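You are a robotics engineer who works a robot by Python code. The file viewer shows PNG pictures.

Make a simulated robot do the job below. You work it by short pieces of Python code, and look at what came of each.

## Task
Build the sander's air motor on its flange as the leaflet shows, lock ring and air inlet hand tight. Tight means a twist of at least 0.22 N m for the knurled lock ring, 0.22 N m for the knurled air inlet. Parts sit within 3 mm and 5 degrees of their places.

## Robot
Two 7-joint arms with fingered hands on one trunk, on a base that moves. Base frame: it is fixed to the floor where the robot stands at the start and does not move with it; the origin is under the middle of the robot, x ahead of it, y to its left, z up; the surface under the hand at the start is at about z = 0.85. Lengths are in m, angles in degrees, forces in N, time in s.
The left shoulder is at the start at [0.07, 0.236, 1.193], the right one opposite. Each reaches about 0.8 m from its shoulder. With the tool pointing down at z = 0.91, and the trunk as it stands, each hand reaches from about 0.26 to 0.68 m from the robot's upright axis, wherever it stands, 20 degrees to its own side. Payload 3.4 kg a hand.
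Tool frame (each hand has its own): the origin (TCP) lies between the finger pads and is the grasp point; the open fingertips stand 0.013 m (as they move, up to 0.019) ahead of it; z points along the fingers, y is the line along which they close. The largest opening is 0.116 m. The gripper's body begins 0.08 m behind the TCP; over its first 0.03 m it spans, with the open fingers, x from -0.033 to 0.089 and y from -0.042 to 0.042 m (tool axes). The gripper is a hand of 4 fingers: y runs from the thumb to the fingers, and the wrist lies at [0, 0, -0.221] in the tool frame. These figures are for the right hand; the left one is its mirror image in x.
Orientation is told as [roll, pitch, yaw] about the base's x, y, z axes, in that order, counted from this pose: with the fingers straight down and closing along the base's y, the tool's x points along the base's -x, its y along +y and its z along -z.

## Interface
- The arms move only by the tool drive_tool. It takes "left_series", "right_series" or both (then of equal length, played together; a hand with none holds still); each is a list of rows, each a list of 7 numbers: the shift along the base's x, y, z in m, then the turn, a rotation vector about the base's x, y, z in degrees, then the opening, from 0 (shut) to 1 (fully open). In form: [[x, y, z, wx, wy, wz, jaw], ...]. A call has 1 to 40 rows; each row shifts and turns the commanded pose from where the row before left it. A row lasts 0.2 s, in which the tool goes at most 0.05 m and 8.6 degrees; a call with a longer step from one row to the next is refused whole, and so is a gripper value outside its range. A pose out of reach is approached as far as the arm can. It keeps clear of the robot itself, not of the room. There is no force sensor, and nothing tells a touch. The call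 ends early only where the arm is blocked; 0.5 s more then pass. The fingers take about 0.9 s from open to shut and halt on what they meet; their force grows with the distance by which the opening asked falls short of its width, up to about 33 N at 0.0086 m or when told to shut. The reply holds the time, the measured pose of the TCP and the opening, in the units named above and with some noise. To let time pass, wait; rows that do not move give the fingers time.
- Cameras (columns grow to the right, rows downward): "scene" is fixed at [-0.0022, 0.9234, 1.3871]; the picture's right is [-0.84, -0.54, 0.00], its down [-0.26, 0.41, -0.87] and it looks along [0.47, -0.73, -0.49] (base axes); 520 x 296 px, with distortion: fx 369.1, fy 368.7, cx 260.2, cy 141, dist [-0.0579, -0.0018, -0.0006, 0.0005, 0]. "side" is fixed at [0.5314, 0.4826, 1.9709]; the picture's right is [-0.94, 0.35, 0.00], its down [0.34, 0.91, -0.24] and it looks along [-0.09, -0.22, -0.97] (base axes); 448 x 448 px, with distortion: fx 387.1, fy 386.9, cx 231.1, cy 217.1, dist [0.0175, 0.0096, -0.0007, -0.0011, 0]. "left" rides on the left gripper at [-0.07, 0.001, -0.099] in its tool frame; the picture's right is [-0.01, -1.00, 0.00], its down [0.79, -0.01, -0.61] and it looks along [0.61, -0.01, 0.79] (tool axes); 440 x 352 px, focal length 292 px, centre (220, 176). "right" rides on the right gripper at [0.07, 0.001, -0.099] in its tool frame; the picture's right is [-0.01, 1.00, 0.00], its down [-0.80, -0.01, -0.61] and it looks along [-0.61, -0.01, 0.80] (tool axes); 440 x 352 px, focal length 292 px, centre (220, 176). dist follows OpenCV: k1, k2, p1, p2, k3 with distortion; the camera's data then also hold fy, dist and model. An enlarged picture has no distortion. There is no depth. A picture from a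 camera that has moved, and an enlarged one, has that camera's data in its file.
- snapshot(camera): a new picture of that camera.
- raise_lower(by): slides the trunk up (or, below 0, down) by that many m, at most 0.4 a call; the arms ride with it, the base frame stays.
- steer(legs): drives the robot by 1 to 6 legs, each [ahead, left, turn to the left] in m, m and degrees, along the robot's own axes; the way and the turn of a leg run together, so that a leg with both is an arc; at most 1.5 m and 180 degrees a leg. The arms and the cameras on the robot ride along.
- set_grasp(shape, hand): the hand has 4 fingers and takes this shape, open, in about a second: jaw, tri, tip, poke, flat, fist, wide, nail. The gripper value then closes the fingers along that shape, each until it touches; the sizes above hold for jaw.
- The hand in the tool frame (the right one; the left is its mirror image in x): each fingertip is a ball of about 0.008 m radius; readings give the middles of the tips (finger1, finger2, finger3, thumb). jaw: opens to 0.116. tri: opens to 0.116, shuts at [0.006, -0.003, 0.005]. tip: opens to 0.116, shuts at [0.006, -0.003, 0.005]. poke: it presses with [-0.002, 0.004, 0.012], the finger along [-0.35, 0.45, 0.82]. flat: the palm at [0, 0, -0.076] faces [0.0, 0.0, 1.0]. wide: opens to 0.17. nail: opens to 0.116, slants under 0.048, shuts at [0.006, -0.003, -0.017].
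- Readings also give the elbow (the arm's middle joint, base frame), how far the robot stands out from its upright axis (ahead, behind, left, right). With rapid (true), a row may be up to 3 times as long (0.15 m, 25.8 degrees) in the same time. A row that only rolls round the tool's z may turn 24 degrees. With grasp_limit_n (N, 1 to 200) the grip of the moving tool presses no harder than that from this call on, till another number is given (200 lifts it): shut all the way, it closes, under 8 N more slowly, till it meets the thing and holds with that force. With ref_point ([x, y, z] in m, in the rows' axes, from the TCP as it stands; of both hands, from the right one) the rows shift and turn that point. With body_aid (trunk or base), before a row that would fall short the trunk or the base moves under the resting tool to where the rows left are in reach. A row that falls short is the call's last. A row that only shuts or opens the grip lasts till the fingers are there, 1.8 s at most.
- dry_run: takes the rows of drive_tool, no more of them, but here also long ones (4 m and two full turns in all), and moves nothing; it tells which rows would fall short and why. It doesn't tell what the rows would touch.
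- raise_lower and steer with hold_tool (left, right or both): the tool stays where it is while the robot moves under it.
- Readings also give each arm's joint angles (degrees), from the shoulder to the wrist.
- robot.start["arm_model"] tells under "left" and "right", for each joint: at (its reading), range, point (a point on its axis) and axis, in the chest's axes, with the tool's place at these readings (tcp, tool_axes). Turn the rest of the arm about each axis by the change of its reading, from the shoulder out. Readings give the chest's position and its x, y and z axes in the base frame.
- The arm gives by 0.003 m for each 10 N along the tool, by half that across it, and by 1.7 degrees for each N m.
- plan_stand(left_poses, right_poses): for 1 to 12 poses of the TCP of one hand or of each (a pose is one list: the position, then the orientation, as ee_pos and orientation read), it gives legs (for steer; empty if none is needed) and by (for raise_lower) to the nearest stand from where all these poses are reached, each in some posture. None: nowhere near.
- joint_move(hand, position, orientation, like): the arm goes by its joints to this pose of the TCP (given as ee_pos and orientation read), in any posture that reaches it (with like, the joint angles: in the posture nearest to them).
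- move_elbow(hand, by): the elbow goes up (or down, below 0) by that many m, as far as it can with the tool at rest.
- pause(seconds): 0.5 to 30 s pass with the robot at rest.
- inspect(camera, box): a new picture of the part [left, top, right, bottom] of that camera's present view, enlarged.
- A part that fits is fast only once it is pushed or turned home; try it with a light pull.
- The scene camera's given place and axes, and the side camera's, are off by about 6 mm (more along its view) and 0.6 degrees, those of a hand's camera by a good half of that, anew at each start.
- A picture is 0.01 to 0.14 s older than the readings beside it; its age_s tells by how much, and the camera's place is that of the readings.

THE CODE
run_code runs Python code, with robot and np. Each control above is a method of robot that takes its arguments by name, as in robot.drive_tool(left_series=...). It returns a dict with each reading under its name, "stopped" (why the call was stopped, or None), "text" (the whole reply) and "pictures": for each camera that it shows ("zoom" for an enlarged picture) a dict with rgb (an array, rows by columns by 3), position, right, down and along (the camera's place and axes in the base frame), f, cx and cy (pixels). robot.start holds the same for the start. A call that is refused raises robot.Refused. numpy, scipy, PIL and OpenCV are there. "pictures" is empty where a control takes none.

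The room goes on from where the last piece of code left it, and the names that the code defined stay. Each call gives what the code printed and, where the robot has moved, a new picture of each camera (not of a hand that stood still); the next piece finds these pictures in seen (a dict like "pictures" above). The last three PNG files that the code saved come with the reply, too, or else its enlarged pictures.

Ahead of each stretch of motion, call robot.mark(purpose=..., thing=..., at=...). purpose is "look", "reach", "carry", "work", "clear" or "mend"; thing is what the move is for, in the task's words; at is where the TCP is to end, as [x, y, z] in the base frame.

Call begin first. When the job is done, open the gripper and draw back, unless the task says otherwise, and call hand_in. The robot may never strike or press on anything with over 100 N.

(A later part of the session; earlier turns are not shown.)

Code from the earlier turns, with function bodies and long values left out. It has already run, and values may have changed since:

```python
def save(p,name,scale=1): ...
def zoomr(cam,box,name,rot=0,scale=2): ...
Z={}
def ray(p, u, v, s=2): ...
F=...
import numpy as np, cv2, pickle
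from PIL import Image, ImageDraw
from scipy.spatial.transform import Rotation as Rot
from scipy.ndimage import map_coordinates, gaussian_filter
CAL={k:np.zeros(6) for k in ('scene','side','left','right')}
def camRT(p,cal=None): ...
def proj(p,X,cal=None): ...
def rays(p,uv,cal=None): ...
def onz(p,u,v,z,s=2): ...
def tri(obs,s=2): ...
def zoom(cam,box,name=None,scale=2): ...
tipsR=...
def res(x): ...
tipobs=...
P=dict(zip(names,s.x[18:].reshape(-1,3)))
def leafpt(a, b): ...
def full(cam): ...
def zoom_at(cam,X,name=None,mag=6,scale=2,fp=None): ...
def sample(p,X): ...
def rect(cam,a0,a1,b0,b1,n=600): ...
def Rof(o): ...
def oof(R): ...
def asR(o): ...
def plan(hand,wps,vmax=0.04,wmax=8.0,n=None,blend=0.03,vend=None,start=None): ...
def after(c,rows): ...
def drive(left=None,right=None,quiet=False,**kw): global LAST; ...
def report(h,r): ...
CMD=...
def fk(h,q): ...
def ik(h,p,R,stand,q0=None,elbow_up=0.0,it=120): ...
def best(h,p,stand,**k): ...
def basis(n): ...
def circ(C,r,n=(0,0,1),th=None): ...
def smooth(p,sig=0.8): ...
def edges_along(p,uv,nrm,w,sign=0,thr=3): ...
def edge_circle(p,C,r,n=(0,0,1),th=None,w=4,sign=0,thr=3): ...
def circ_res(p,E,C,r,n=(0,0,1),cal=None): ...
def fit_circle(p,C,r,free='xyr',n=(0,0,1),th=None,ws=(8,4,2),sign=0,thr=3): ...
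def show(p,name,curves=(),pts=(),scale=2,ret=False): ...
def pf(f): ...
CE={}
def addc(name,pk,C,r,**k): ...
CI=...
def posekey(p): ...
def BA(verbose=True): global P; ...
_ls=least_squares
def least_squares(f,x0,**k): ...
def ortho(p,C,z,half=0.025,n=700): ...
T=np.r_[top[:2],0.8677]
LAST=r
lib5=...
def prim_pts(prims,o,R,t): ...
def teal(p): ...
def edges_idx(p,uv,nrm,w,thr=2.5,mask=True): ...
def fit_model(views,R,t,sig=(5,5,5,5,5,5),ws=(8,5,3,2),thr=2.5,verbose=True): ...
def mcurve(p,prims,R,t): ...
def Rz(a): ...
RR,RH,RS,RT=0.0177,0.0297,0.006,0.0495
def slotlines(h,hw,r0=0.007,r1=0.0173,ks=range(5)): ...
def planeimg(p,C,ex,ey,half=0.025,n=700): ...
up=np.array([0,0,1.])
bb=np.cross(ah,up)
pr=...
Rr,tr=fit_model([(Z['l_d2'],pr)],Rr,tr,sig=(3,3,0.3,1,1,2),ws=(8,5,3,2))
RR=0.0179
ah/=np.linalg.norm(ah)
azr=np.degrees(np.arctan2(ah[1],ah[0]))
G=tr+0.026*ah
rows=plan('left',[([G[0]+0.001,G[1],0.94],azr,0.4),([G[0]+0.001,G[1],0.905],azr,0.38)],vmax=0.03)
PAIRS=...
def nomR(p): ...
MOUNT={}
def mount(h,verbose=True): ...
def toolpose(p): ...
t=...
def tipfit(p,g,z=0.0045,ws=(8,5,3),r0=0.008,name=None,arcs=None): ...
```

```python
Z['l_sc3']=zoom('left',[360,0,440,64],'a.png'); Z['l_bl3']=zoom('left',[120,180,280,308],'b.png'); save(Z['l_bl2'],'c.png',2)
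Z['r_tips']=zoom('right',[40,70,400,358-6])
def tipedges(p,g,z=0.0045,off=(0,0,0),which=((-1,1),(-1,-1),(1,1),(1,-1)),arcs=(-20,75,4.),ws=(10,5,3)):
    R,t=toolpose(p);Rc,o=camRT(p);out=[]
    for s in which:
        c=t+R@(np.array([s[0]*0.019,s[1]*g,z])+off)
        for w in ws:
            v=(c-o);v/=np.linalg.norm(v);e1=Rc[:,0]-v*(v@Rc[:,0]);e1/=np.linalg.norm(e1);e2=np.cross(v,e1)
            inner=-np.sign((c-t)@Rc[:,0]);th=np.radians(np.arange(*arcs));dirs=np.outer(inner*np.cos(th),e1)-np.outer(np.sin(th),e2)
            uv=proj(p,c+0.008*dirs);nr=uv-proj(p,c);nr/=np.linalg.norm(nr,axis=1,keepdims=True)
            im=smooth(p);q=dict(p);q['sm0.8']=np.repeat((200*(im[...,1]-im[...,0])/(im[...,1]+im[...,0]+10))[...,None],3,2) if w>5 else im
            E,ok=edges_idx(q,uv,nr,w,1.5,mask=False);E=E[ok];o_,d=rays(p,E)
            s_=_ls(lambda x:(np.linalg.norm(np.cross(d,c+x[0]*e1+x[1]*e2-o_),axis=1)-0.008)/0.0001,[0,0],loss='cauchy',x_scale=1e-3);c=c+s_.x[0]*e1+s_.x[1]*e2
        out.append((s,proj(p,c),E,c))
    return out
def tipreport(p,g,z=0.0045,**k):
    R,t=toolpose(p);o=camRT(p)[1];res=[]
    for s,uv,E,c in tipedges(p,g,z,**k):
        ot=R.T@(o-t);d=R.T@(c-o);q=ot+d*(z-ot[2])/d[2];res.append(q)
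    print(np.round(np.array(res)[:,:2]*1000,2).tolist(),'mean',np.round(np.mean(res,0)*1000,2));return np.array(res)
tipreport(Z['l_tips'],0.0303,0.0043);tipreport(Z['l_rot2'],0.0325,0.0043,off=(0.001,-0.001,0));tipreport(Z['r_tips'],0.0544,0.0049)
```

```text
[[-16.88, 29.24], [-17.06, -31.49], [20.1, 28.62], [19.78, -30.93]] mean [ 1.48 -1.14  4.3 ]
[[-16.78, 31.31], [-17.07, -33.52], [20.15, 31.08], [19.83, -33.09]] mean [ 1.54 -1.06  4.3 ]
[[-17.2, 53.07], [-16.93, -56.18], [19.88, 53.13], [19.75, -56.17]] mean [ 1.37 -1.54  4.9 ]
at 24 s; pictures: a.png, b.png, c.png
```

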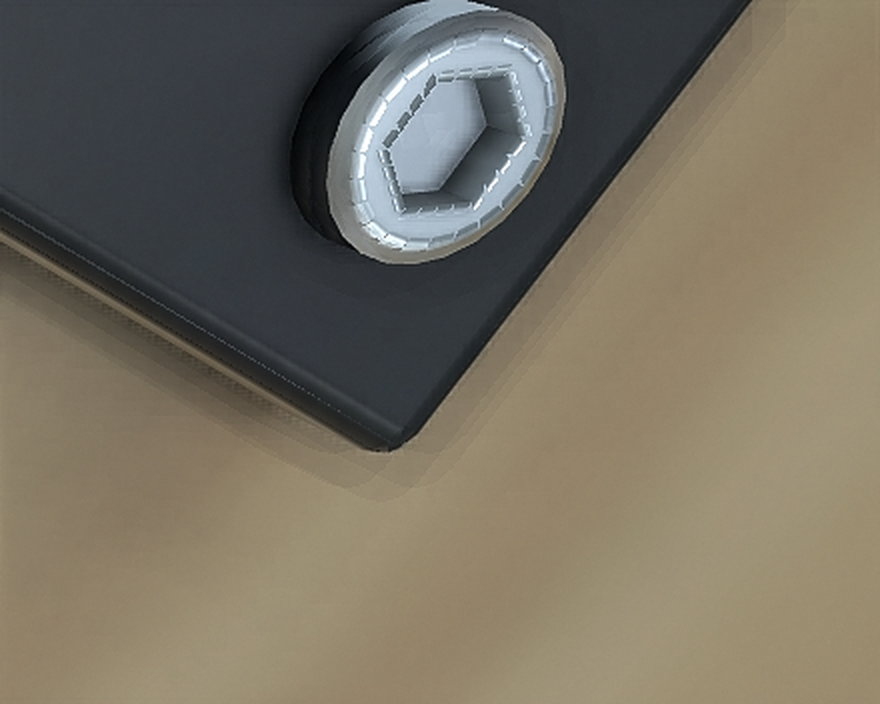

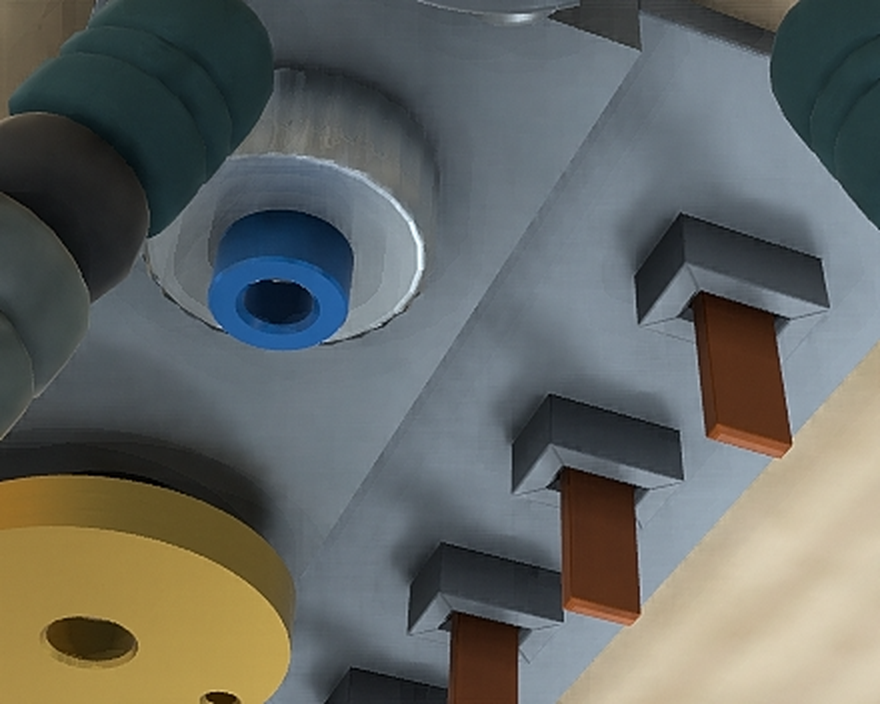

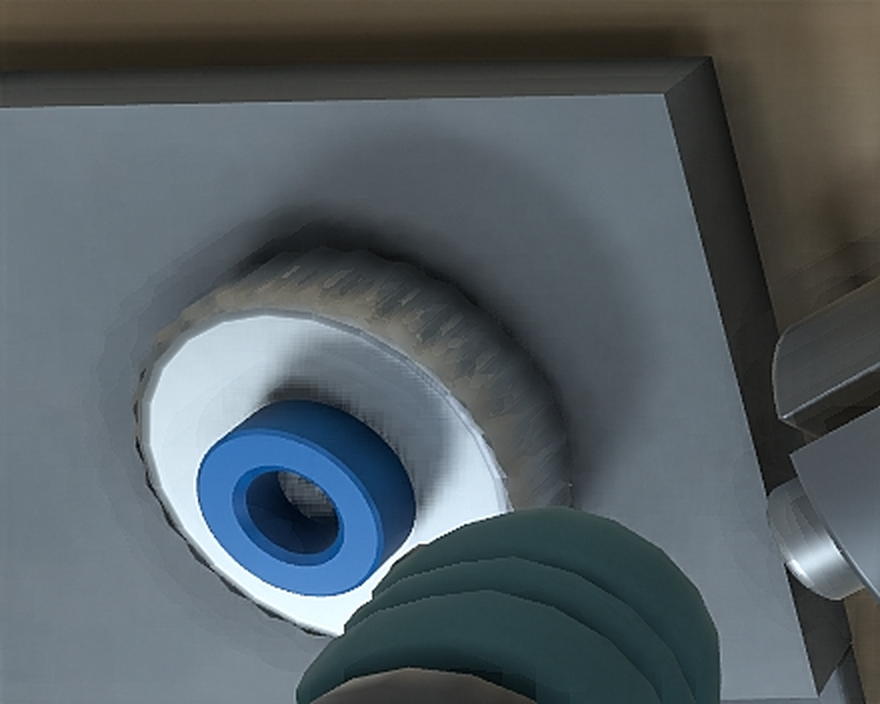

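```python
F['scr_mp']+= [(Z['l_sc3'],456,140),(Z['l_fl2'],78,613)]
F['scr_pp'].append((Z['l_fl2'],117,50)); F['scr_pm'].append((Z['l_fl2'],772,35))
F['pintop'].append((Z['l_fl2'],762,594))
F['blue']+= [(Z['l_bl3'],278,303),(Z['l_bl2'],287,513)]
F['tc1']+= [(Z['l_bl2'],665,94),(Z['l_d3'],77,525)]; F['tc2']+= [(Z['l_bl2'],819,696),(Z['l_d3'],521,679)]
F['v1'].append((Z['l_bl3'],749,442)); F['v2'].append((Z['l_bl3'],601,613))
addc('flange','l_fl2',CI['flange'][:3],0.03528,th=np.arange(-110,110,2.5),ws=(6,3,2))
addc('plate','l_plate2',CI['plate'][:3],0.029,ws=(8,4,2))
TIPOBS=[(Z['l_tips'],0.0043,tipedges(Z['l_tips'],0.0303,0.0043)),(Z['r_tips'],0.0049,tipedges(Z['r_tips'],0.0544,0.0049))]
def tipres(cal):
    r=[]
    for p,z,ob in TIPOBS:
        R,t=toolpose(p);Q=[]
        for s,uv,E,c in ob:
            o,d=rays(p,uv,cal);ot=R.T@(o-t);d=R.T@d;Q.append(ot+d*(z-ot[2])/d[2])
        Q=np.array(Q);r+=[Q[:,0].mean()/0.0004,Q[:2,1].mean()/0.0002,Q[2:,1].mean()/0.0002]
    return np.array(r)
def BA(verbose=True):
    global P
    names=list(F);cn=list(CE);cams=['scene','side','left','right']
    pics=[p for k in names for p,_,_ in F[k]]+[Z[pk] for k in cn for pk,_ in CE[k]]
    keys=sorted({posekey(p) for p in pics if p['cam'] in('left','right')})
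    x0=np.concatenate([CAL[c] for c in cams]+[P[k] if k in P else tri(F[k])[0] for k in names]+[CI[k] for k in cn]+[np.zeros(6*len(keys))])
    a=24;b=a+3*len(names);c_=b+4*len(cn)
    def unpack(x):
        cal={c:x[6*i:6*i+6] for i,c in enumerate(cams)};X=dict(zip(names,x[a:b].reshape(-1,3)));C=dict(zip(cn,x[b:c_].reshape(-1,4)));D=dict(zip(keys,x[c_:].reshape(-1,6)))
        for p in pics:
            if p['cam'] in('left','right'): p['dpose']=D[posekey(p)]
        return cal,X,C,D
    def res(x):
        cal,X,C,D=unpack(x);r=[tipres(cal)]
        for k in names:
            for p,u,v in F[k]:
                sc=max(1,p['f']/np.linalg.norm(X[k]-p['position'])/3000)
                r.append((proj(p,X[k],cal)*2-[u,v])/(1.5 if k[0] not in 'vlr' else 2.5)/sc)
        for k in cn:
            for pk,E in CE[k]: r.append(circ_res(Z[pk],E[::4],C[k][:3],C[k][3],(0,0,1),cal)/0.5)
        for p,k,u,v in tipobs: r.append((proj(p,tipsR[k],cal)*2-[u,v])/8)
        for c in cams:
            s=1 if c in('scene','side') else .55
            r+=[cal[c][:3]/(np.array([.004,.004,.008])*s),cal[c][3:]/(np.radians(.45)*s)]
        for d in D.values(): r+=[d[:3]/0.0005,d[3:]/np.radians(0.08)]
        for k in cn: X[k]=C[k][:3]
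        def same(ks,ax,s=.0002):
            v=np.array([X[k][ax] for k in ks]); return (v-v.mean())/s
        r+=[same(['scr_pp','scr_mp','scr_mm','scr_pm'],2),same(['tc1','tc2','tc4','tc5'],2),same(['tc3','tc6'],2),same(['v1','v2','v3','v4','v5'],2),same(['hole','pinbot','flange'],2,1e-4),same(['leaf_tr','leaf_tl'],2),same(['leaf_br','leaf_bl'],2),same(['pintop','pinbot'],0),same(['pintop','pinbot'],1),same(['hole','flange'],0,1e-4),same(['hole','flange'],1,1e-4),same(['plate','platehole'],2),same(['cyl','cylhole'],2)]
        return np.concatenate(r)
    s=_ls(res,x0,x_scale=1e-3,max_nfev=8)
    cal,X,C,D=unpack(s.x)
    for c in cams: CAL[c]=cal[c].copy()
    P.update(X);CI.update(C)
    for p in Z.values():
        if p['cam'] in('left','right') and posekey(p) in D: p['dpose']=D[posekey(p)]
    sd=np.sqrt(np.diag(np.linalg.inv(s.jac.T@s.jac)))
    print('cost',s.cost,len(s.fun),'tips',tipres(CAL).round(1))
    for i,c in enumerate(cams): print(c,(CAL[c][:3]*1000).round(2),np.degrees(CAL[c][3:]).round(2),'sd',(sd[6*i:6*i+3]*1000).round(2),np.degrees(sd[6*i+3:6*i+6]).round(2))
    for k,d in D.items(): print(k[0],np.array(k[1:]),(d[:3]*1000).round(2),np.degrees(d[3:]).round(2))
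    for k in cn: print(k,(CI[k]*1000).round(2))
    if verbose:
        for k in names: print(k,(P[k]*1000).round(2),tri(F[k])[1])
BA()
pr=[('sil',RS,0.033,0.047,1),('sil',RS,0.033,0.047,-1),('sil',RR,0.002,0.028,1),('sil',RR,0.002,0.028,-1),('arc',RT,0.005,100,260),('arc',0,RR,-70,70),('arc',RH,RR,-70,70)]
Rr2,tr2=fit_model([(Z['l_d2'],pr),(Z['l_d3'],pr)],Rr,tr+[0.001,0.001,0],sig=(3,3,1,1,1,2),ws=(10,6,3,2))
print(Rr2[:,2]);show(Z['l_d3'],'a.png',[mcurve(Z['l_d3'],pr,Rr2,tr2)])
R_,t_=toolpose(Z['l_d3']);print(t_,oof(R_),'rotor in tool',R_.T@(tr2-t_)*1000,R_.T@Rr2[:,2])
```

```text
flange l_fl2 C [441.06 204.13 910.38] r 35.08 rms 0.16 N (84, 85)
plate l_plate2 C [434.5  494.43 882.31] r 28.77 rms 0.16 N (117, 118)
cost 68.65736345630438 706 tips [ 0.4 -0.3 -0.2 -0.1 -0.3 -0.3]
scene [ 0.06 -1.89  8.68] [ 0.14 -0.33  0.25] sd [1.02 0.99 0.94] [0.06 0.06 0.07]
side [ 0.04 -2.62 -1.79] [-0.08  0.07  0.03] sd [1.69 1.54 0.92] [0.08 0.09 0.06]
left [ 1.13  0.03 -4.72] [0.03 0.05 0.47] sd [0.24 0.37 0.6 ] [0.09 0.09 0.08]
right [ 1.26 -1.24  2.12] [-0.26 -0.02  0.23] sd [0.25 0.38 0.63] [0.09 0.08 0.08]
left [0.4734 0.2737 1.004 ] [-1.01 -0.04  0.2 ] [0.01 0.08 0.03]
left [0.5013 0.5795 1.049 ] [ 0.22 -0.39 -0.33] [ 0.01 -0.06  0.04]
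left [0.5026 0.58   1.0486] [0.24 0.26 0.47] [-0. -0.  0.]
left [0.5194 0.2904 1.0846] [-0.29  0.43 -0.11] [-0.01  0.03 -0.09]
right [0.3388 0.0439 1.3084] [ 0.32 -0.54  0.03] [ 0.01 -0.02 -0.01]
right [0.3755 0.1816 1.3086] [-0.3  -0.62  0.27] [-0.07 -0.02 -0.05]
right [ 0.5162 -0.0557  1.0321] [ 0.27  0.38 -0.33] [ 0.03 -0.01  0.02]
flange [441.3  205.36 909.99  35.28]
hole [441.25 205.34 910.04   7.  ]
plate [435.42 495.12 881.95  28.97]
cyl [574.65 -98.11 880.08  29.  ]
pintop [441.71 181.49 946.29] [0.22, 0.08, 0.09, 0.08, 0.25]
pinbot [441.72 181.46 910.03] [0.21, 0.24, 0.27, 0.22]
scr_pp [490.29 256.31 863.38] [0.33, 0.35, 0.2, 0.39, 0.22]
scr_mp [390.62 254.22 863.53] [0.31, 0.31, 0.14, 0.35]
scr_mm [392.67 153.88 863.46] [0.24, 0.16, 0.19]
scr_pm [492.24 156.09 863.34] [0.3, 0.14, 0.44, 0.27]
blue [437.26 410.16 885.73] [0.12, 0.19, 0.16, 0.28, 0.2]
platehole [413.03 502.7  882.01] [0.0, 0.0]
rotortop [433.69 580.04 912.86] [0.43, 0.18, 0.33]
v1 [375.33 409.7  885.01] [0.21, 0.19, 0.07]
v2 [374.49 451.53 885.05] [0.22, 0.15, 0.08]
v3 [373.77 493.45 885.01] [0.02, 0.02]
v4 [372.66 535.63 884.98] [0.3, 0.16, 0.23]
v5 [371.96 577.32 884.97] [0.22, 0.03, 0.23]
tc1 [467.89 375.94 863.78] [0.57, 0.32, 0.22, 0.33, 0.28]
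tc2 [407.98 374.53 863.71] [0.17, 0.1, 0.07, 0.15]
tc3 [348.38 373.79 855.32] [0.07, 0.07]
tc4 [462.66 615.37 863.64] [0.11, 0.02, 0.1]
tc5 [402.7  614.13 863.69] [0.12, 0.1, 0.04]
tc6 [343.11 612.68 855.38] [0.06, 0.07, 0.05]
cylhole [556.   -83.15 880.19] [0.19, 0.23, 0.45, 0.16]
houstop [398.24 -34.78 912.39] [0.26, 0.26]
leaf_tr [ 693.02   59.93 1114.59] [0.41, 0.37, 0.3, 0.32]
leaf_tl [ 684.89  479.74 1114.6 ] [0.08, 0.08]
leaf_br [541.75  57.3  856.29] [0.09, 0.74, 0.39, 1.15]
leaf_bl [533.69 476.21 856.29] [0.27, 0.14, 0.2]
t [432.13 359.88 868.74] axis tilt(x,y) [ 25.39 -51.36] spin 119.63 n 324 / 381 rms 0.3 sd [0.03 0.04 0.07] [0.45 0.9  0.05]
[ 0.4432 -0.8964  0.0028]
[0.4415 0.3371 0.9057] [ -0.1915   0.3715 -64.0003] rotor in tool [24.4056  1.6614 37.117 ] [-0.9999  0.0053 -0.0093]
at 24 s; pictures: a.png
```

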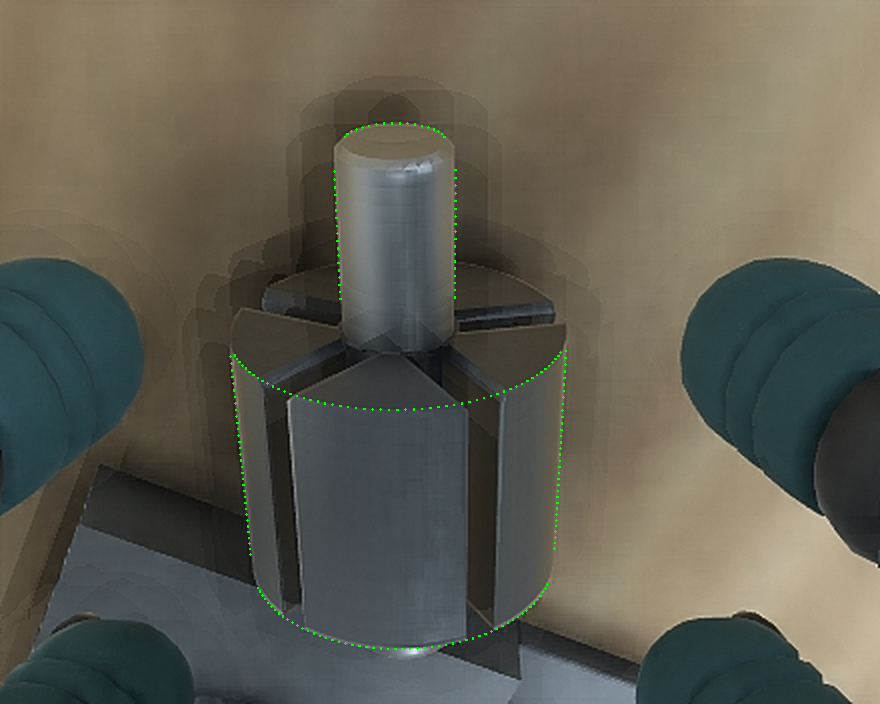

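```python
def look(h,box=None,name=None):
    p=zoom(h,box or [0,0,440,352],name)
    k=posekey(p)
    if not any(posekey(q)==k for _,_,q in PAIRS[h]): PAIRS[h].append((LAST[h+'_ee_pos'],LAST[h+'_orientation'],p))
    return p
c=CMD['left']['p']+[0.0019,-0.0001,-0.0337]
rows=plan('left',[(c,azr+0.3,0.37)],vmax=0.012)
r=drive(rows)
Z['l_d4']=look('left',[120,70,320,230],'a.png')
R_,t_=toolpose(Z['l_d4'])
Rr3,tr3=fit_model([(Z['l_d4'],pr)],Rr2,tr2,sig=(2,2,0.5,1,1,2),ws=(10,6,3,2))
print(t_,'rotor in tool',R_.T@(tr3-t_)*1000,R_.T@Rr3[:,2]);show(Z['l_d4'],'a.png',[mcurve(Z['l_d4'],pr,Rr3,tr3)])
```

```text
left t 25.0 cmd [0.4451 0.3358 0.8713] [  0.    0.  -63.8] 0.37 | read [0.4425, 0.3375, 0.8732] [-0.2, 0.3, -64.1] gap 0.0435 q [64.3, 55.8, -79.9, 116.7, -107.8, 86.5, -93.8]
t [431.83 361.3  867.84] axis tilt(x,y) [ 25.43 -51.34] spin -64.44 n 106 / 113 rms 0.25 sd [0.07 0.15 0.16] [0.55 0.91 0.07]
[0.4446 0.3353 0.8714] rotor in tool [28.9129 -0.1099  3.775 ] [-1.      0.0062  0.0065]
at 25 s; pictures: scene, left, side, a.png
```

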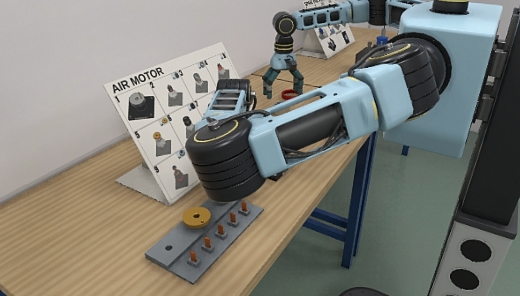

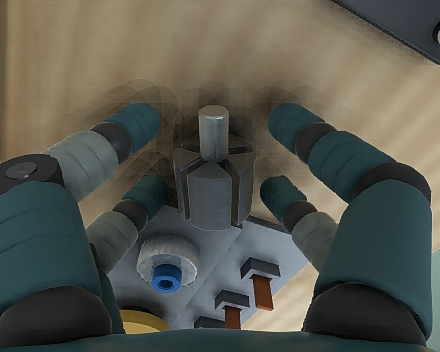

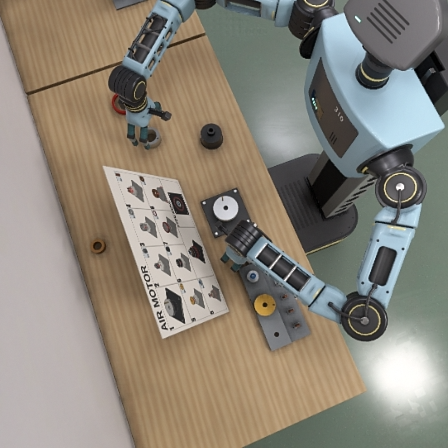

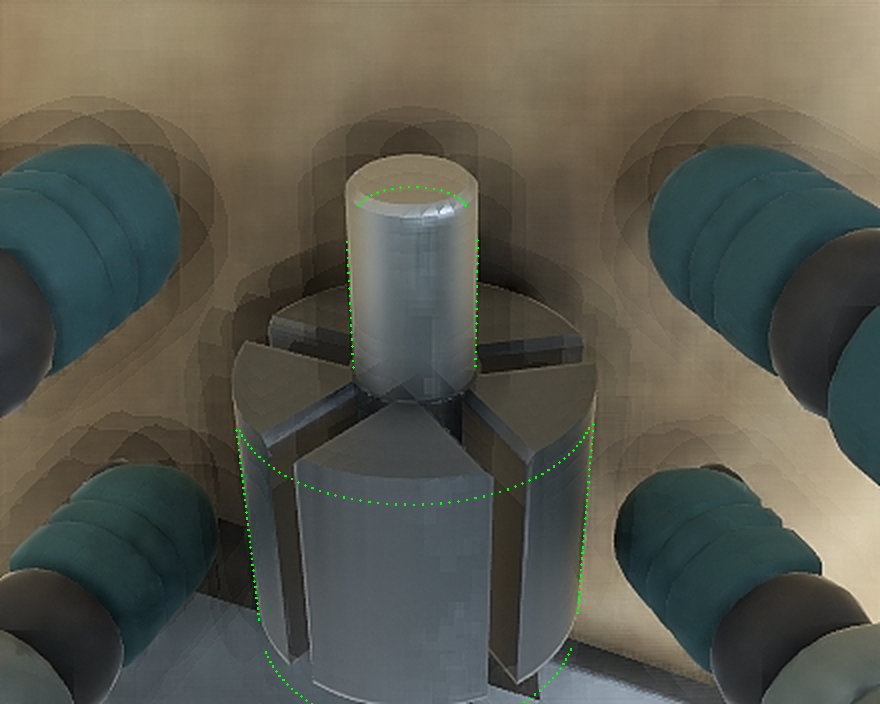

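```python
Rr3,tr3=fit_model([(Z['l_d4'],pr)],Rr3,tr3+0.0033*ah,sig=(2,2,0.5,1,1,2),ws=(8,5,3,2))
print(t_,'rotor in tool',R_.T@(tr3-t_)*1000,R_.T@Rr3[:,2]);show(Z['l_d4'],'a.png',[mcurve(Z['l_d4'],pr,Rr3,tr3)])
tipreport(Z['l_d4'],0.0297,0.0043)
```

```text
t [433.35 358.21 867.71] axis tilt(x,y) [ 25.42 -51.35] spin 122.3 n 168 / 179 rms 0.22 sd [0.04 0.07 0.08] [0.46 0.9  0.06]
[0.4446 0.3353 0.8714] rotor in tool [25.4676 -0.0962  3.8895] [-1.      0.006  -0.0076]
[[-18.34, 29.57], [-18.42, -29.56], [17.84, 29.87], [18.7, -29.56]] mean [-0.06  0.08  4.3 ]
at 25 s; pictures: a.png
```

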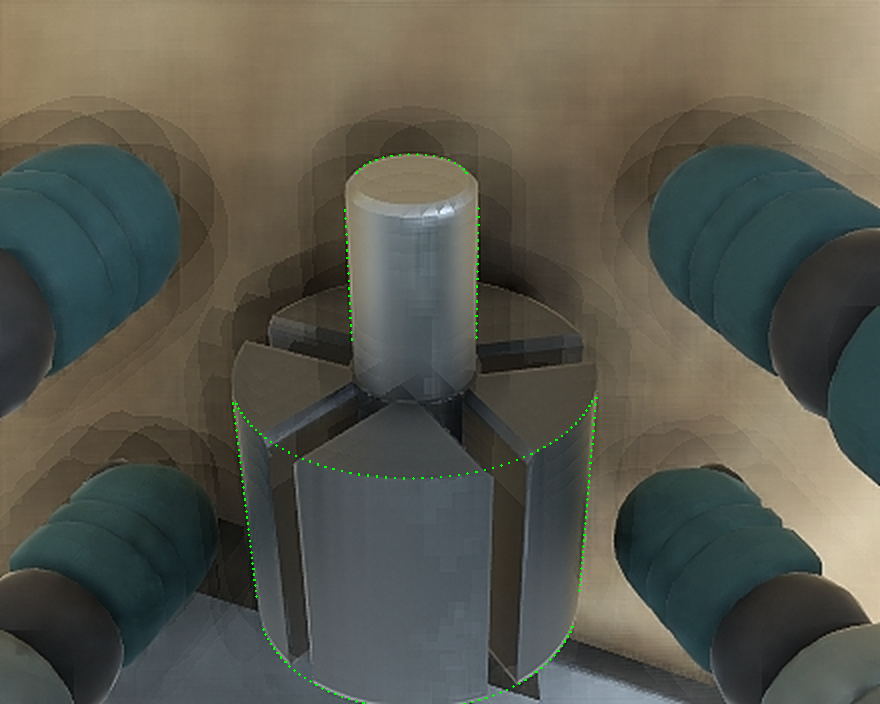

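```python
r=drive([[0,0,0,0,0,0,0.0]],grasp_limit_n=25); print(r['left_fingertips'])
Z['l_d5']=look('left',[120,75,320,235],'a.png')
FL=CI['flange'][:3].copy()
def Rhor(psi):
    z=-np.array([np.cos(np.radians(psi)),np.sin(np.radians(psi)),0]);x=np.array([0,0,-1.]);return np.c_[x,np.cross(z,x),z]
for psi in(130,140):
    Rh=Rhor(psi);H=FL+[0,0,0.018+0.0255]-0.004*Rh[:,2]
    p0=CMD['left']['p']
    rows=plan('left',[(p0+[0,-0.003,0.035],None,0),(H-0.05*Rh[:,2]+[0,0,0.03],Rh,0),(H+[0,0,0.012],Rh,0),(H,Rh,0)],vmax=0.025,wmax=7)
    print(len(rows),robot.dry_run(left_series=rows)['text'])
    q,e,m,J=ik('left',H,Rh,(0.038,0.139,0,1.193),r['left_joint angles']);print(q.round(0),e,J[3],J[5])
```

```text
left t 27.5 cmd [0.4451 0.3358 0.8713] [  0.    0.  -63.8] 0.0 | read [0.4427, 0.3373, 0.873] [-0.2, 0.3, -64.1] gap 0.0192 q [64.3, 55.7, -79.9, 116.7, -107.8, 86.5, -93.7]
[[-0.0193, 0.0101, 0.0038], [0.0188, 0.0219, 0.0037], [0.019, -0.0248, 0.0036], [-0.019, -0.0113, 0.0024]]
18 every row is in reach
left fingertips at the last pose, as now bent (base frame): [[0.447, 0.212, 0.973], [0.456, 0.219, 0.935], [0.421, 0.19, 0.935], [0.431, 0.199, 0.973]]
[   8.   66.  -57.  128. -109.  -20. -119.] 3.236828524569469e-16 [0.1396 0.6142 1.0655] [0.2964 0.378  0.9535]
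18 left hand would fall short: row 9, 10, 11, 12, 13, 14 (row 9: joint 4 at its end (1 is at the shoulder); short by 0.01 m and 7.0 degrees; another posture of the arm reaches the last pose; with body_aid the robot looks for a place from which the rows are in reach)
left fingertips at the last pose, as now bent (base frame): [[0.446, 0.213, 0.973], [0.454, 0.223, 0.935], [0.424, 0.187, 0.935], [0.432, 0.198, 0.973]]
[ -26.   40.  -24.  131. -121.   -2. -128.] 2.7755575615628914e-16 [0.0343 0.5421 0.9886] [0.2687 0.3503 0.9535]
at 28 s; pictures: scene, left, side, a.png
```

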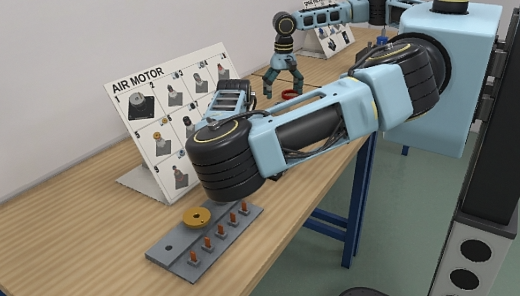

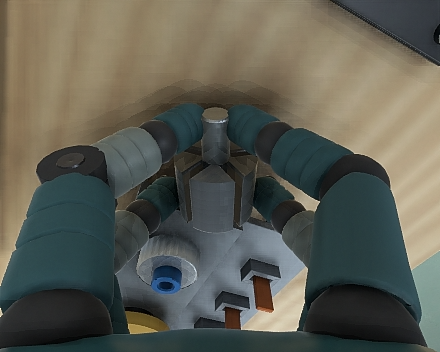

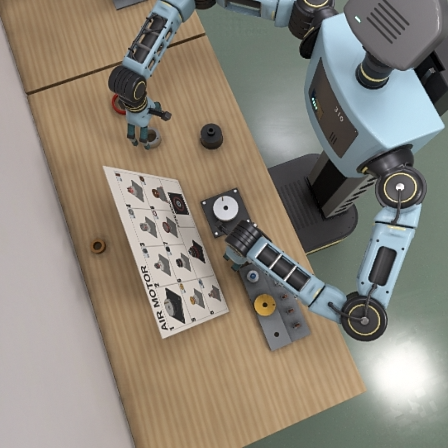

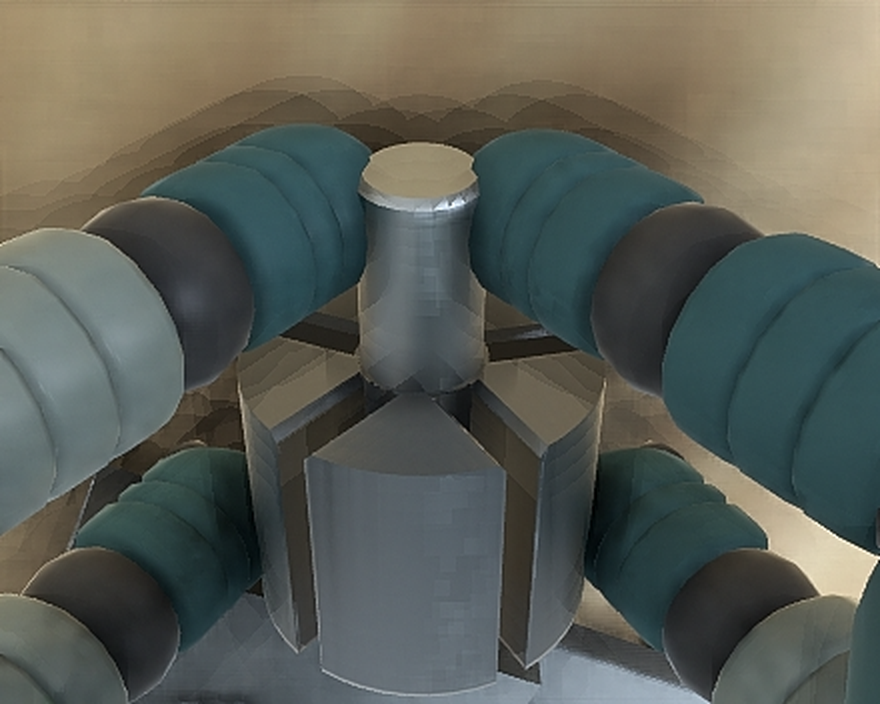

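```python
def inhand(p,prims,Rt,tt,**k):
    """fit starting from a pose given in the tool frame; returns the pose in the tool frame"""
    R_,t_=toolpose(p);R,t=fit_model([(p,prims)],R_@Rt,t_+R_@tt,**k)
    print('  in tool',(R_.T@(t-t_)*1000).round(2),'axis',np.degrees(R_.T@R[:,2]).round(2));return R_.T@R,R_.T@(t-t_),R,t
prh=[('sil',RS,0.031,0.037,1),('sil',RS,0.031,0.037,-1),('sil',RR,0.002,0.026,1),('sil',RR,0.002,0.026,-1),('arc',RT,0.005,110,250),('arc',0,RR,-70,70),('arc',RH,RR,-70,70),('arc',RH,RS,-60,60)]
Rin,tin=R_.T@Rr3,R_.T@(tr3-t_)
Rin,tin,Rw,tw=inhand(Z['l_d5'],prh,Rin,tin,sig=(2,2,2,2,2,2))
r=drive(plan('left',[(CMD['left']['p']+[0,-0.003,0.035],None,0)],vmax=0.012));print(r['left_fingertips'])
Z['l_d6']=look('left',[120,75,320,235])
Rin,tin,Rw,tw=inhand(Z['l_d6'],prh,Rin,tin,sig=(2,2,2,2,2,2))
show(Z['l_d6'],'a.png',[mcurve(Z['l_d6'],prh,Rw,tw)])
```

```text
t [433.1  357.68 868.21] axis tilt(x,y) [ 25.16 -51.43] spin 119.17 n 122 / 143 rms 0.25 sd [0.06 0.08 0.08] [0.89 1.79 0.11]
  in tool [25.43 -0.64  3.14] axis [-57.24   0.03  -2.56]
left t 29.0 cmd [0.4451 0.3328 0.9063] [  0.    0.  -63.8] 0.0 | read [0.4435, 0.334, 0.9076] [-0.2, 0.2, -64.1] gap 0.0192 q [67.5, 56.0, -77.1, 118.7, -103.7, 90.9, -92.8]
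[[-0.0193, 0.0101, 0.0038], [0.0188, 0.0219, 0.0037], [0.019, -0.0248, 0.0036], [-0.019, -0.0113, 0.0024]]
t [433.26 356.29 904.65] axis tilt(x,y) [ 25.08 -51.42] spin 120.92 n 149 / 176 rms 0.31 sd [0.05 0.08 0.08] [0.88 1.8  0.13]
  in tool [25.41 -0.65  3.76] axis [-57.2    0.03  -3.37]
at 29 s; pictures: scene, left, side, a.png
```

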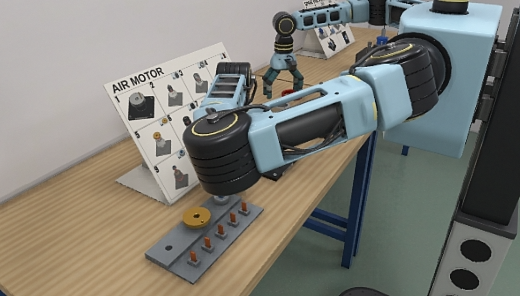

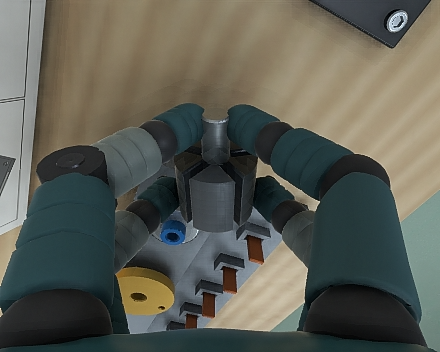

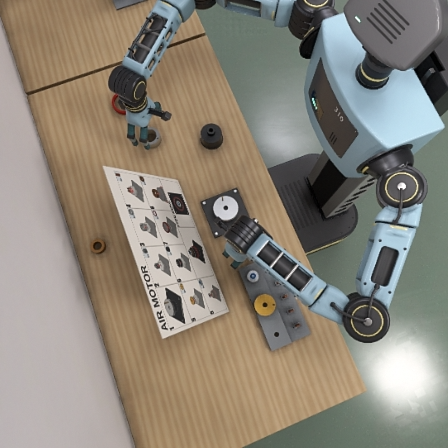

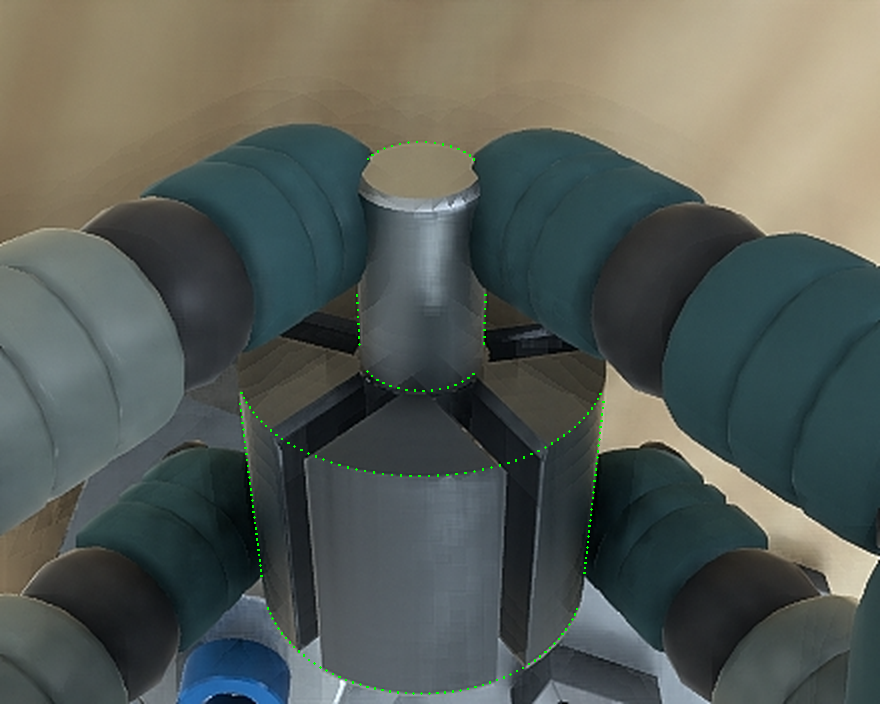

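```python
prh=[('sil',RS,0.031,0.037,1),('sil',RS,0.031,0.037,-1),('sil',RR,0.002,0.026,1),('sil',RR,0.002,0.026,-1),('arc',RT,0.005,110,250),('arc',0,RR,-70,70),('arc',RH,RR,-70,70)]
for k in('l_d4','l_d5','l_d6'):
    R_,t_=toolpose(Z['l_d4'])
    Rin,tin,Rw,tw=inhand(Z[k],prh,R_.T@Rr3,R_.T@(tr3-t_),sig=(2,2,2,2,2,2))
show(Z['l_d6'],'a.png',[mcurve(Z['l_d6'],prh,Rw,tw)])
```

```text
t [433.36 358.19 867.71] axis tilt(x,y) [ 25.42 -51.35] spin 157.75 n 145 / 154 rms 0.22 sd [0.04 0.07 0.08] [0.89 1.79 0.08]
  in tool [25.45 -0.1   3.89] axis [-57.29   0.34  -0.48]
t [433.1  357.68 868.21] axis tilt(x,y) [ 25.16 -51.43] spin 118.6 n 119 / 139 rms 0.24 sd [0.06 0.08 0.08] [0.89 1.79 0.11]
  in tool [25.42 -0.64  3.14] axis [-57.24   0.03  -2.56]
t [433.26 356.29 904.65] axis tilt(x,y) [ 25.08 -51.42] spin 119.27 n 142 / 165 rms 0.31 sd [0.05 0.08 0.08] [0.89 1.8  0.11]
  in tool [25.41 -0.65  3.76] axis [-57.2    0.03  -3.36]
at 29 s; pictures: a.png
```

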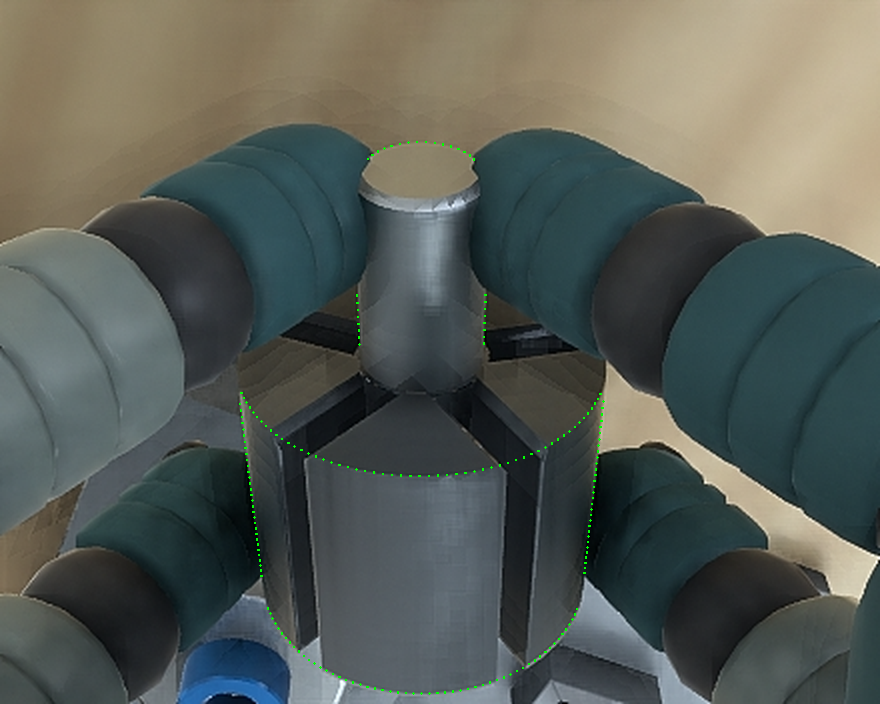

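```python
def align(v,w):
    v=v/np.linalg.norm(v);w=w/np.linalg.norm(w);k=np.cross(v,w);s=np.linalg.norm(k)
    return Rot.from_rotvec(k/max(s,1e-12)*np.arctan2(s,v@w)).as_matrix()
at_=np.array([-1,0.0005,-0.052]);tin=np.array([0.0254,-0.00065,0.0035])
Rh=Rhor(130);Rh=align(Rh@at_,up)@Rh
H=FL+[0,0,0.018]-Rh@tin+[0.001,-0.0005,0]
rows=plan('left',[(H-0.06*Rh[:,2]+[0,0,0.028],Rh,0),(H+[0,0,0.012],Rh,0),(H,Rh,0)],vmax=0.02,wmax=6)
t=robot.dry_run(left_series=rows)['text'];print(len(rows),t)
c=CMD['left']
for row in rows:
    c=after(c,[row]);print((c['p']+c['R']@(tin+[0.012,0,0])).round(3),(c['p']-0.221*c['R'][:,2]).round(3))
```

```text
20 every row is in reach
left fingertips at the last pose, as now bent (base frame): [[0.45, 0.21, 0.973], [0.458, 0.219, 0.935], [0.423, 0.19, 0.935], [0.433, 0.197, 0.973]]
[0.427 0.365 0.903] [0.441 0.336 1.129]
[0.425 0.36  0.904] [0.43  0.346 1.131]
[0.422 0.354 0.906] [0.415 0.359 1.133]
[0.42  0.348 0.907] [0.4   0.371 1.133]
[0.418 0.341 0.909] [0.386 0.382 1.131]
[0.416 0.334 0.911] [0.371 0.393 1.126]
[0.414 0.326 0.913] [0.357 0.403 1.12 ]
[0.412 0.319 0.915] [0.343 0.411 1.112]
[0.411 0.311 0.918] [0.33  0.418 1.102]
[0.409 0.303 0.921] [0.318 0.424 1.091]
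[0.408 0.295 0.924] [0.306 0.428 1.078]
[0.407 0.287 0.928] [0.295 0.431 1.064]
[0.406 0.279 0.932] [0.286 0.432 1.05 ]
[0.406 0.27  0.935] [0.278 0.43  1.034]
[0.408 0.258 0.939] [0.272 0.424 1.016]
[0.413 0.243 0.941] [0.272 0.413 0.997]
[0.424 0.227 0.937] [0.282 0.397 0.986]
[0.436 0.213 0.93 ] [0.293 0.383 0.979]
[0.442 0.205 0.921] [0.3   0.376 0.97 ]
[0.442 0.205 0.916] [0.3   0.376 0.965]
at 29 s; pictures: scene, side
```

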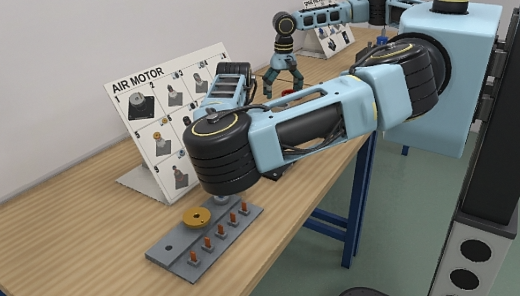

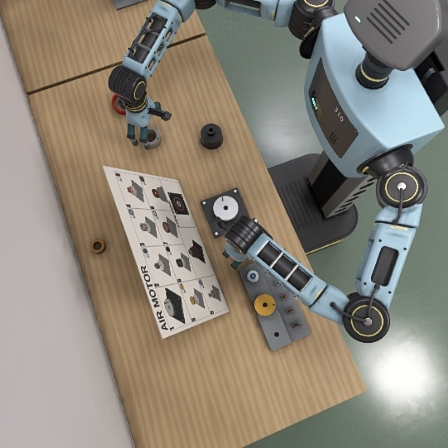

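```python
H=H+[0,0,0.002]
rows=plan('left',[(H-0.06*Rh[:,2]+[0,0,0.028],Rh,0),(H+[0,0,0.012],Rh,0),(H,Rh,0)],vmax=0.02,wmax=6)
r=drive(rows);print(r['left_fingertips'],r['left_elbow'])
Z['l_i1']=look('left',[95,90,335,282],'a.png')
Z['s_i1']=zoom_at('scene',FL+[0,0,0.02],'b.png')
Z['side_i1']=zoom_at('side',FL+[0,0,0.02],'c.png')
```

```text
left t 34.5 cmd [0.4414 0.2069 0.9555] [  0.55 -87.02 -50.55] 0.0 | read [0.4396, 0.2072, 0.9565] [-3.1, -86.9, -46.6] gap 0.019 q [-27.7, 30.4, -11.3, 131.0, -89.3, 23.8, -159.8]
[[-0.019, 0.0091, 0.0039], [0.0188, 0.0219, 0.0037], [0.019, -0.0225, 0.0045], [-0.0191, -0.0115, 0.0031]] [0.0177, 0.5058, 0.9685]
at 35 s; pictures: scene, left, side, a.png, b.png, c.png
```

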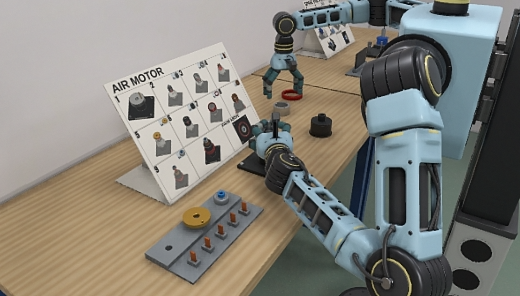

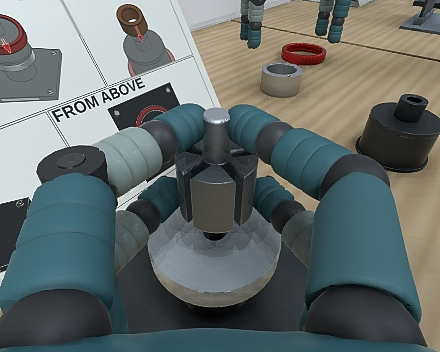

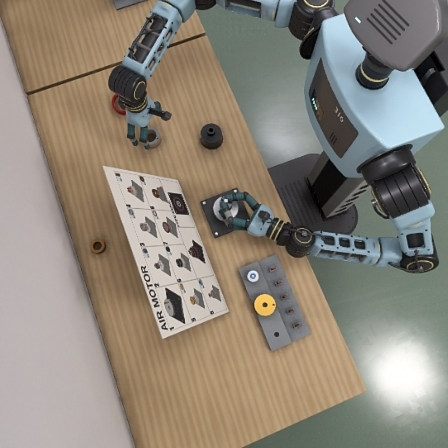

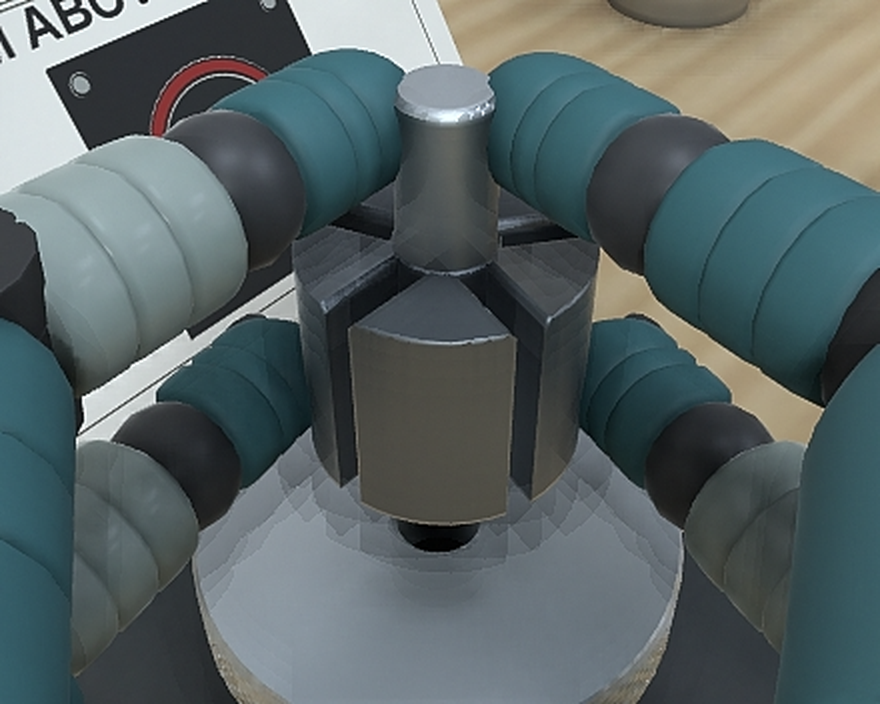

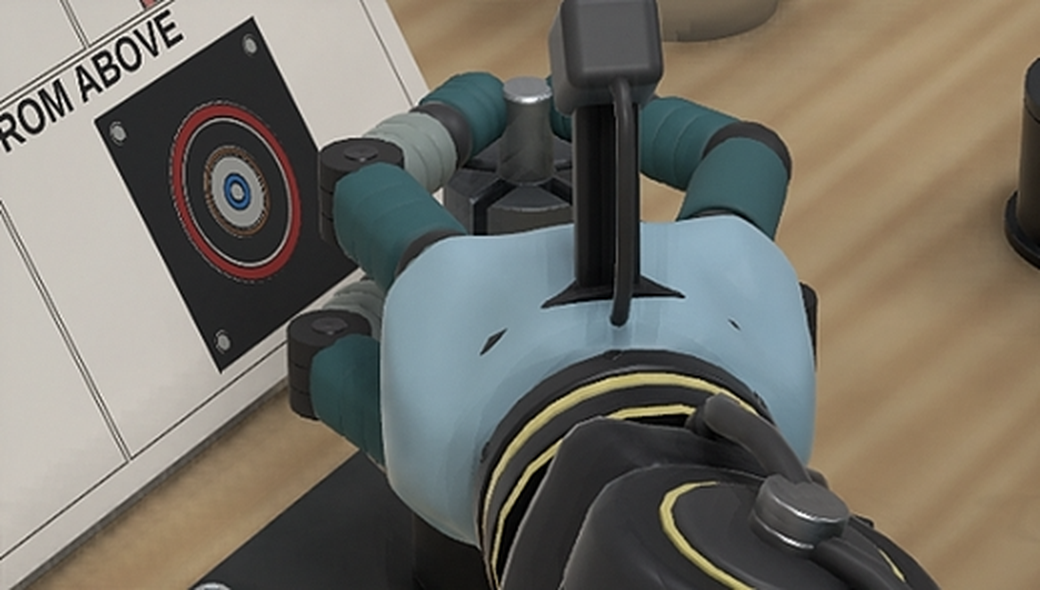

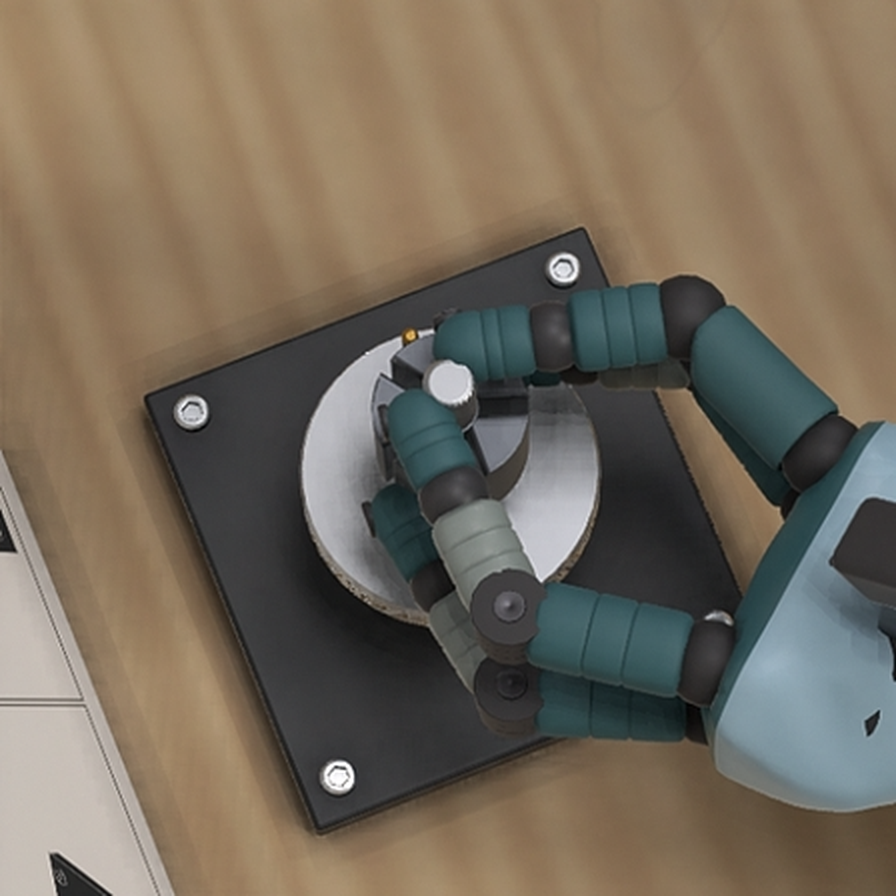

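```python
RF=0.03528
def localize(pics,prims,t0,name=None,ws=(12,8,5,3,2),sig=(2,2,2,.06,.06,.01)):
    for p in pics: p.pop('dpose',None)
    R,t=fit_model([(p,prims) for p in pics],np.eye(3),t0,sig=sig,ws=ws)
    if name: show(pics[0],name,[mcurve(pics[0],prims,R,t)])
    o=np.array(pics[0]['position']);w=Rot.from_matrix(R.T).as_rotvec()
    d=np.r_[t0+R.T@(o-t)-o,w]
    for p in pics: p['dpose']=d
    print('  dpose',(d[:3]*1000).round(2),np.degrees(d[3:]).round(2));return d
Z['l_i1b']=look('left',[120,190,310,342])
prf=[('arc',0,RF,-110,110),('arc',0,0.007,-60,60)]
localize([Z['l_i1b'],Z['l_i1']],prf,FL,'a.png')
R_,t_=toolpose(Z['l_i1']);print(t_)
Rin0=align(np.array([0,0,1.]),at_)
Rin,tin2,Rw,tw=inhand(Z['l_i1'],prh,Rin0,tin,sig=(2,2,2,2,2,2))
prs=[('circ',RT,0.005,0,359),('arc',RH,RR,-120,-20),('arc',RH,RR,20,120)]
prc=[('arc',RT,0.005,100,260),('sil',RS,0.031,0.04,1),('sil',RS,0.031,0.04,-1),('arc',RH,RR,-40,30)]
show(Z['side_i1'],'b.png',[mcurve(Z['side_i1'],prs,Rw,tw)],scale=2);show(Z['s_i1'],'c.png',[mcurve(Z['s_i1'],prc,Rw,tw)])
print('top by fixed cams',tri([(Z['side_i1'],449.5,381),(Z['s_i1'],528,88)]),'model',tw+Rw[:,2]*RT,'all',tri([(Z['side_i1'],449.5,381),(Z['s_i1'],528,88),(Z['l_i1'],445.5,89)]))
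print('stub end rel flange',(tw-0.012*Rw[:,2]-FL)*1000)
```

```text
t [441.39 204.41 908.73] axis tilt(x,y) [-0.01  0.02] spin 0.0 n 126 / 147 rms 0.28 sd [0.06 0.07 0.17] [0.06 0.06 0.01]
  dpose [-0.06  0.9   1.3 ] [0.02 0.01 0.  ]
[0.4391 0.2075 0.9567]
t [440.3  205.12 931.24] axis tilt(x,y) [-1.09  0.44] spin -49.86 n 103 / 125 rms 0.31 sd [0.09 0.09 0.12] [0.15 0.15 2.  ]
  in tool [25.29 -0.6   4.  ] axis [-57.14  -0.66  -4.18]
top by fixed cams (array([0.4403, 0.2042, 0.98  ]), [0.11, 0.11]) model [0.4394 0.2055 0.9807] all (array([0.4403, 0.2043, 0.9799]), [0.26, 0.08, 0.31])
stub end rel flange [-0.7791 -0.3243  9.2486]
at 35 s; pictures: a.png, b.png, c.png
```

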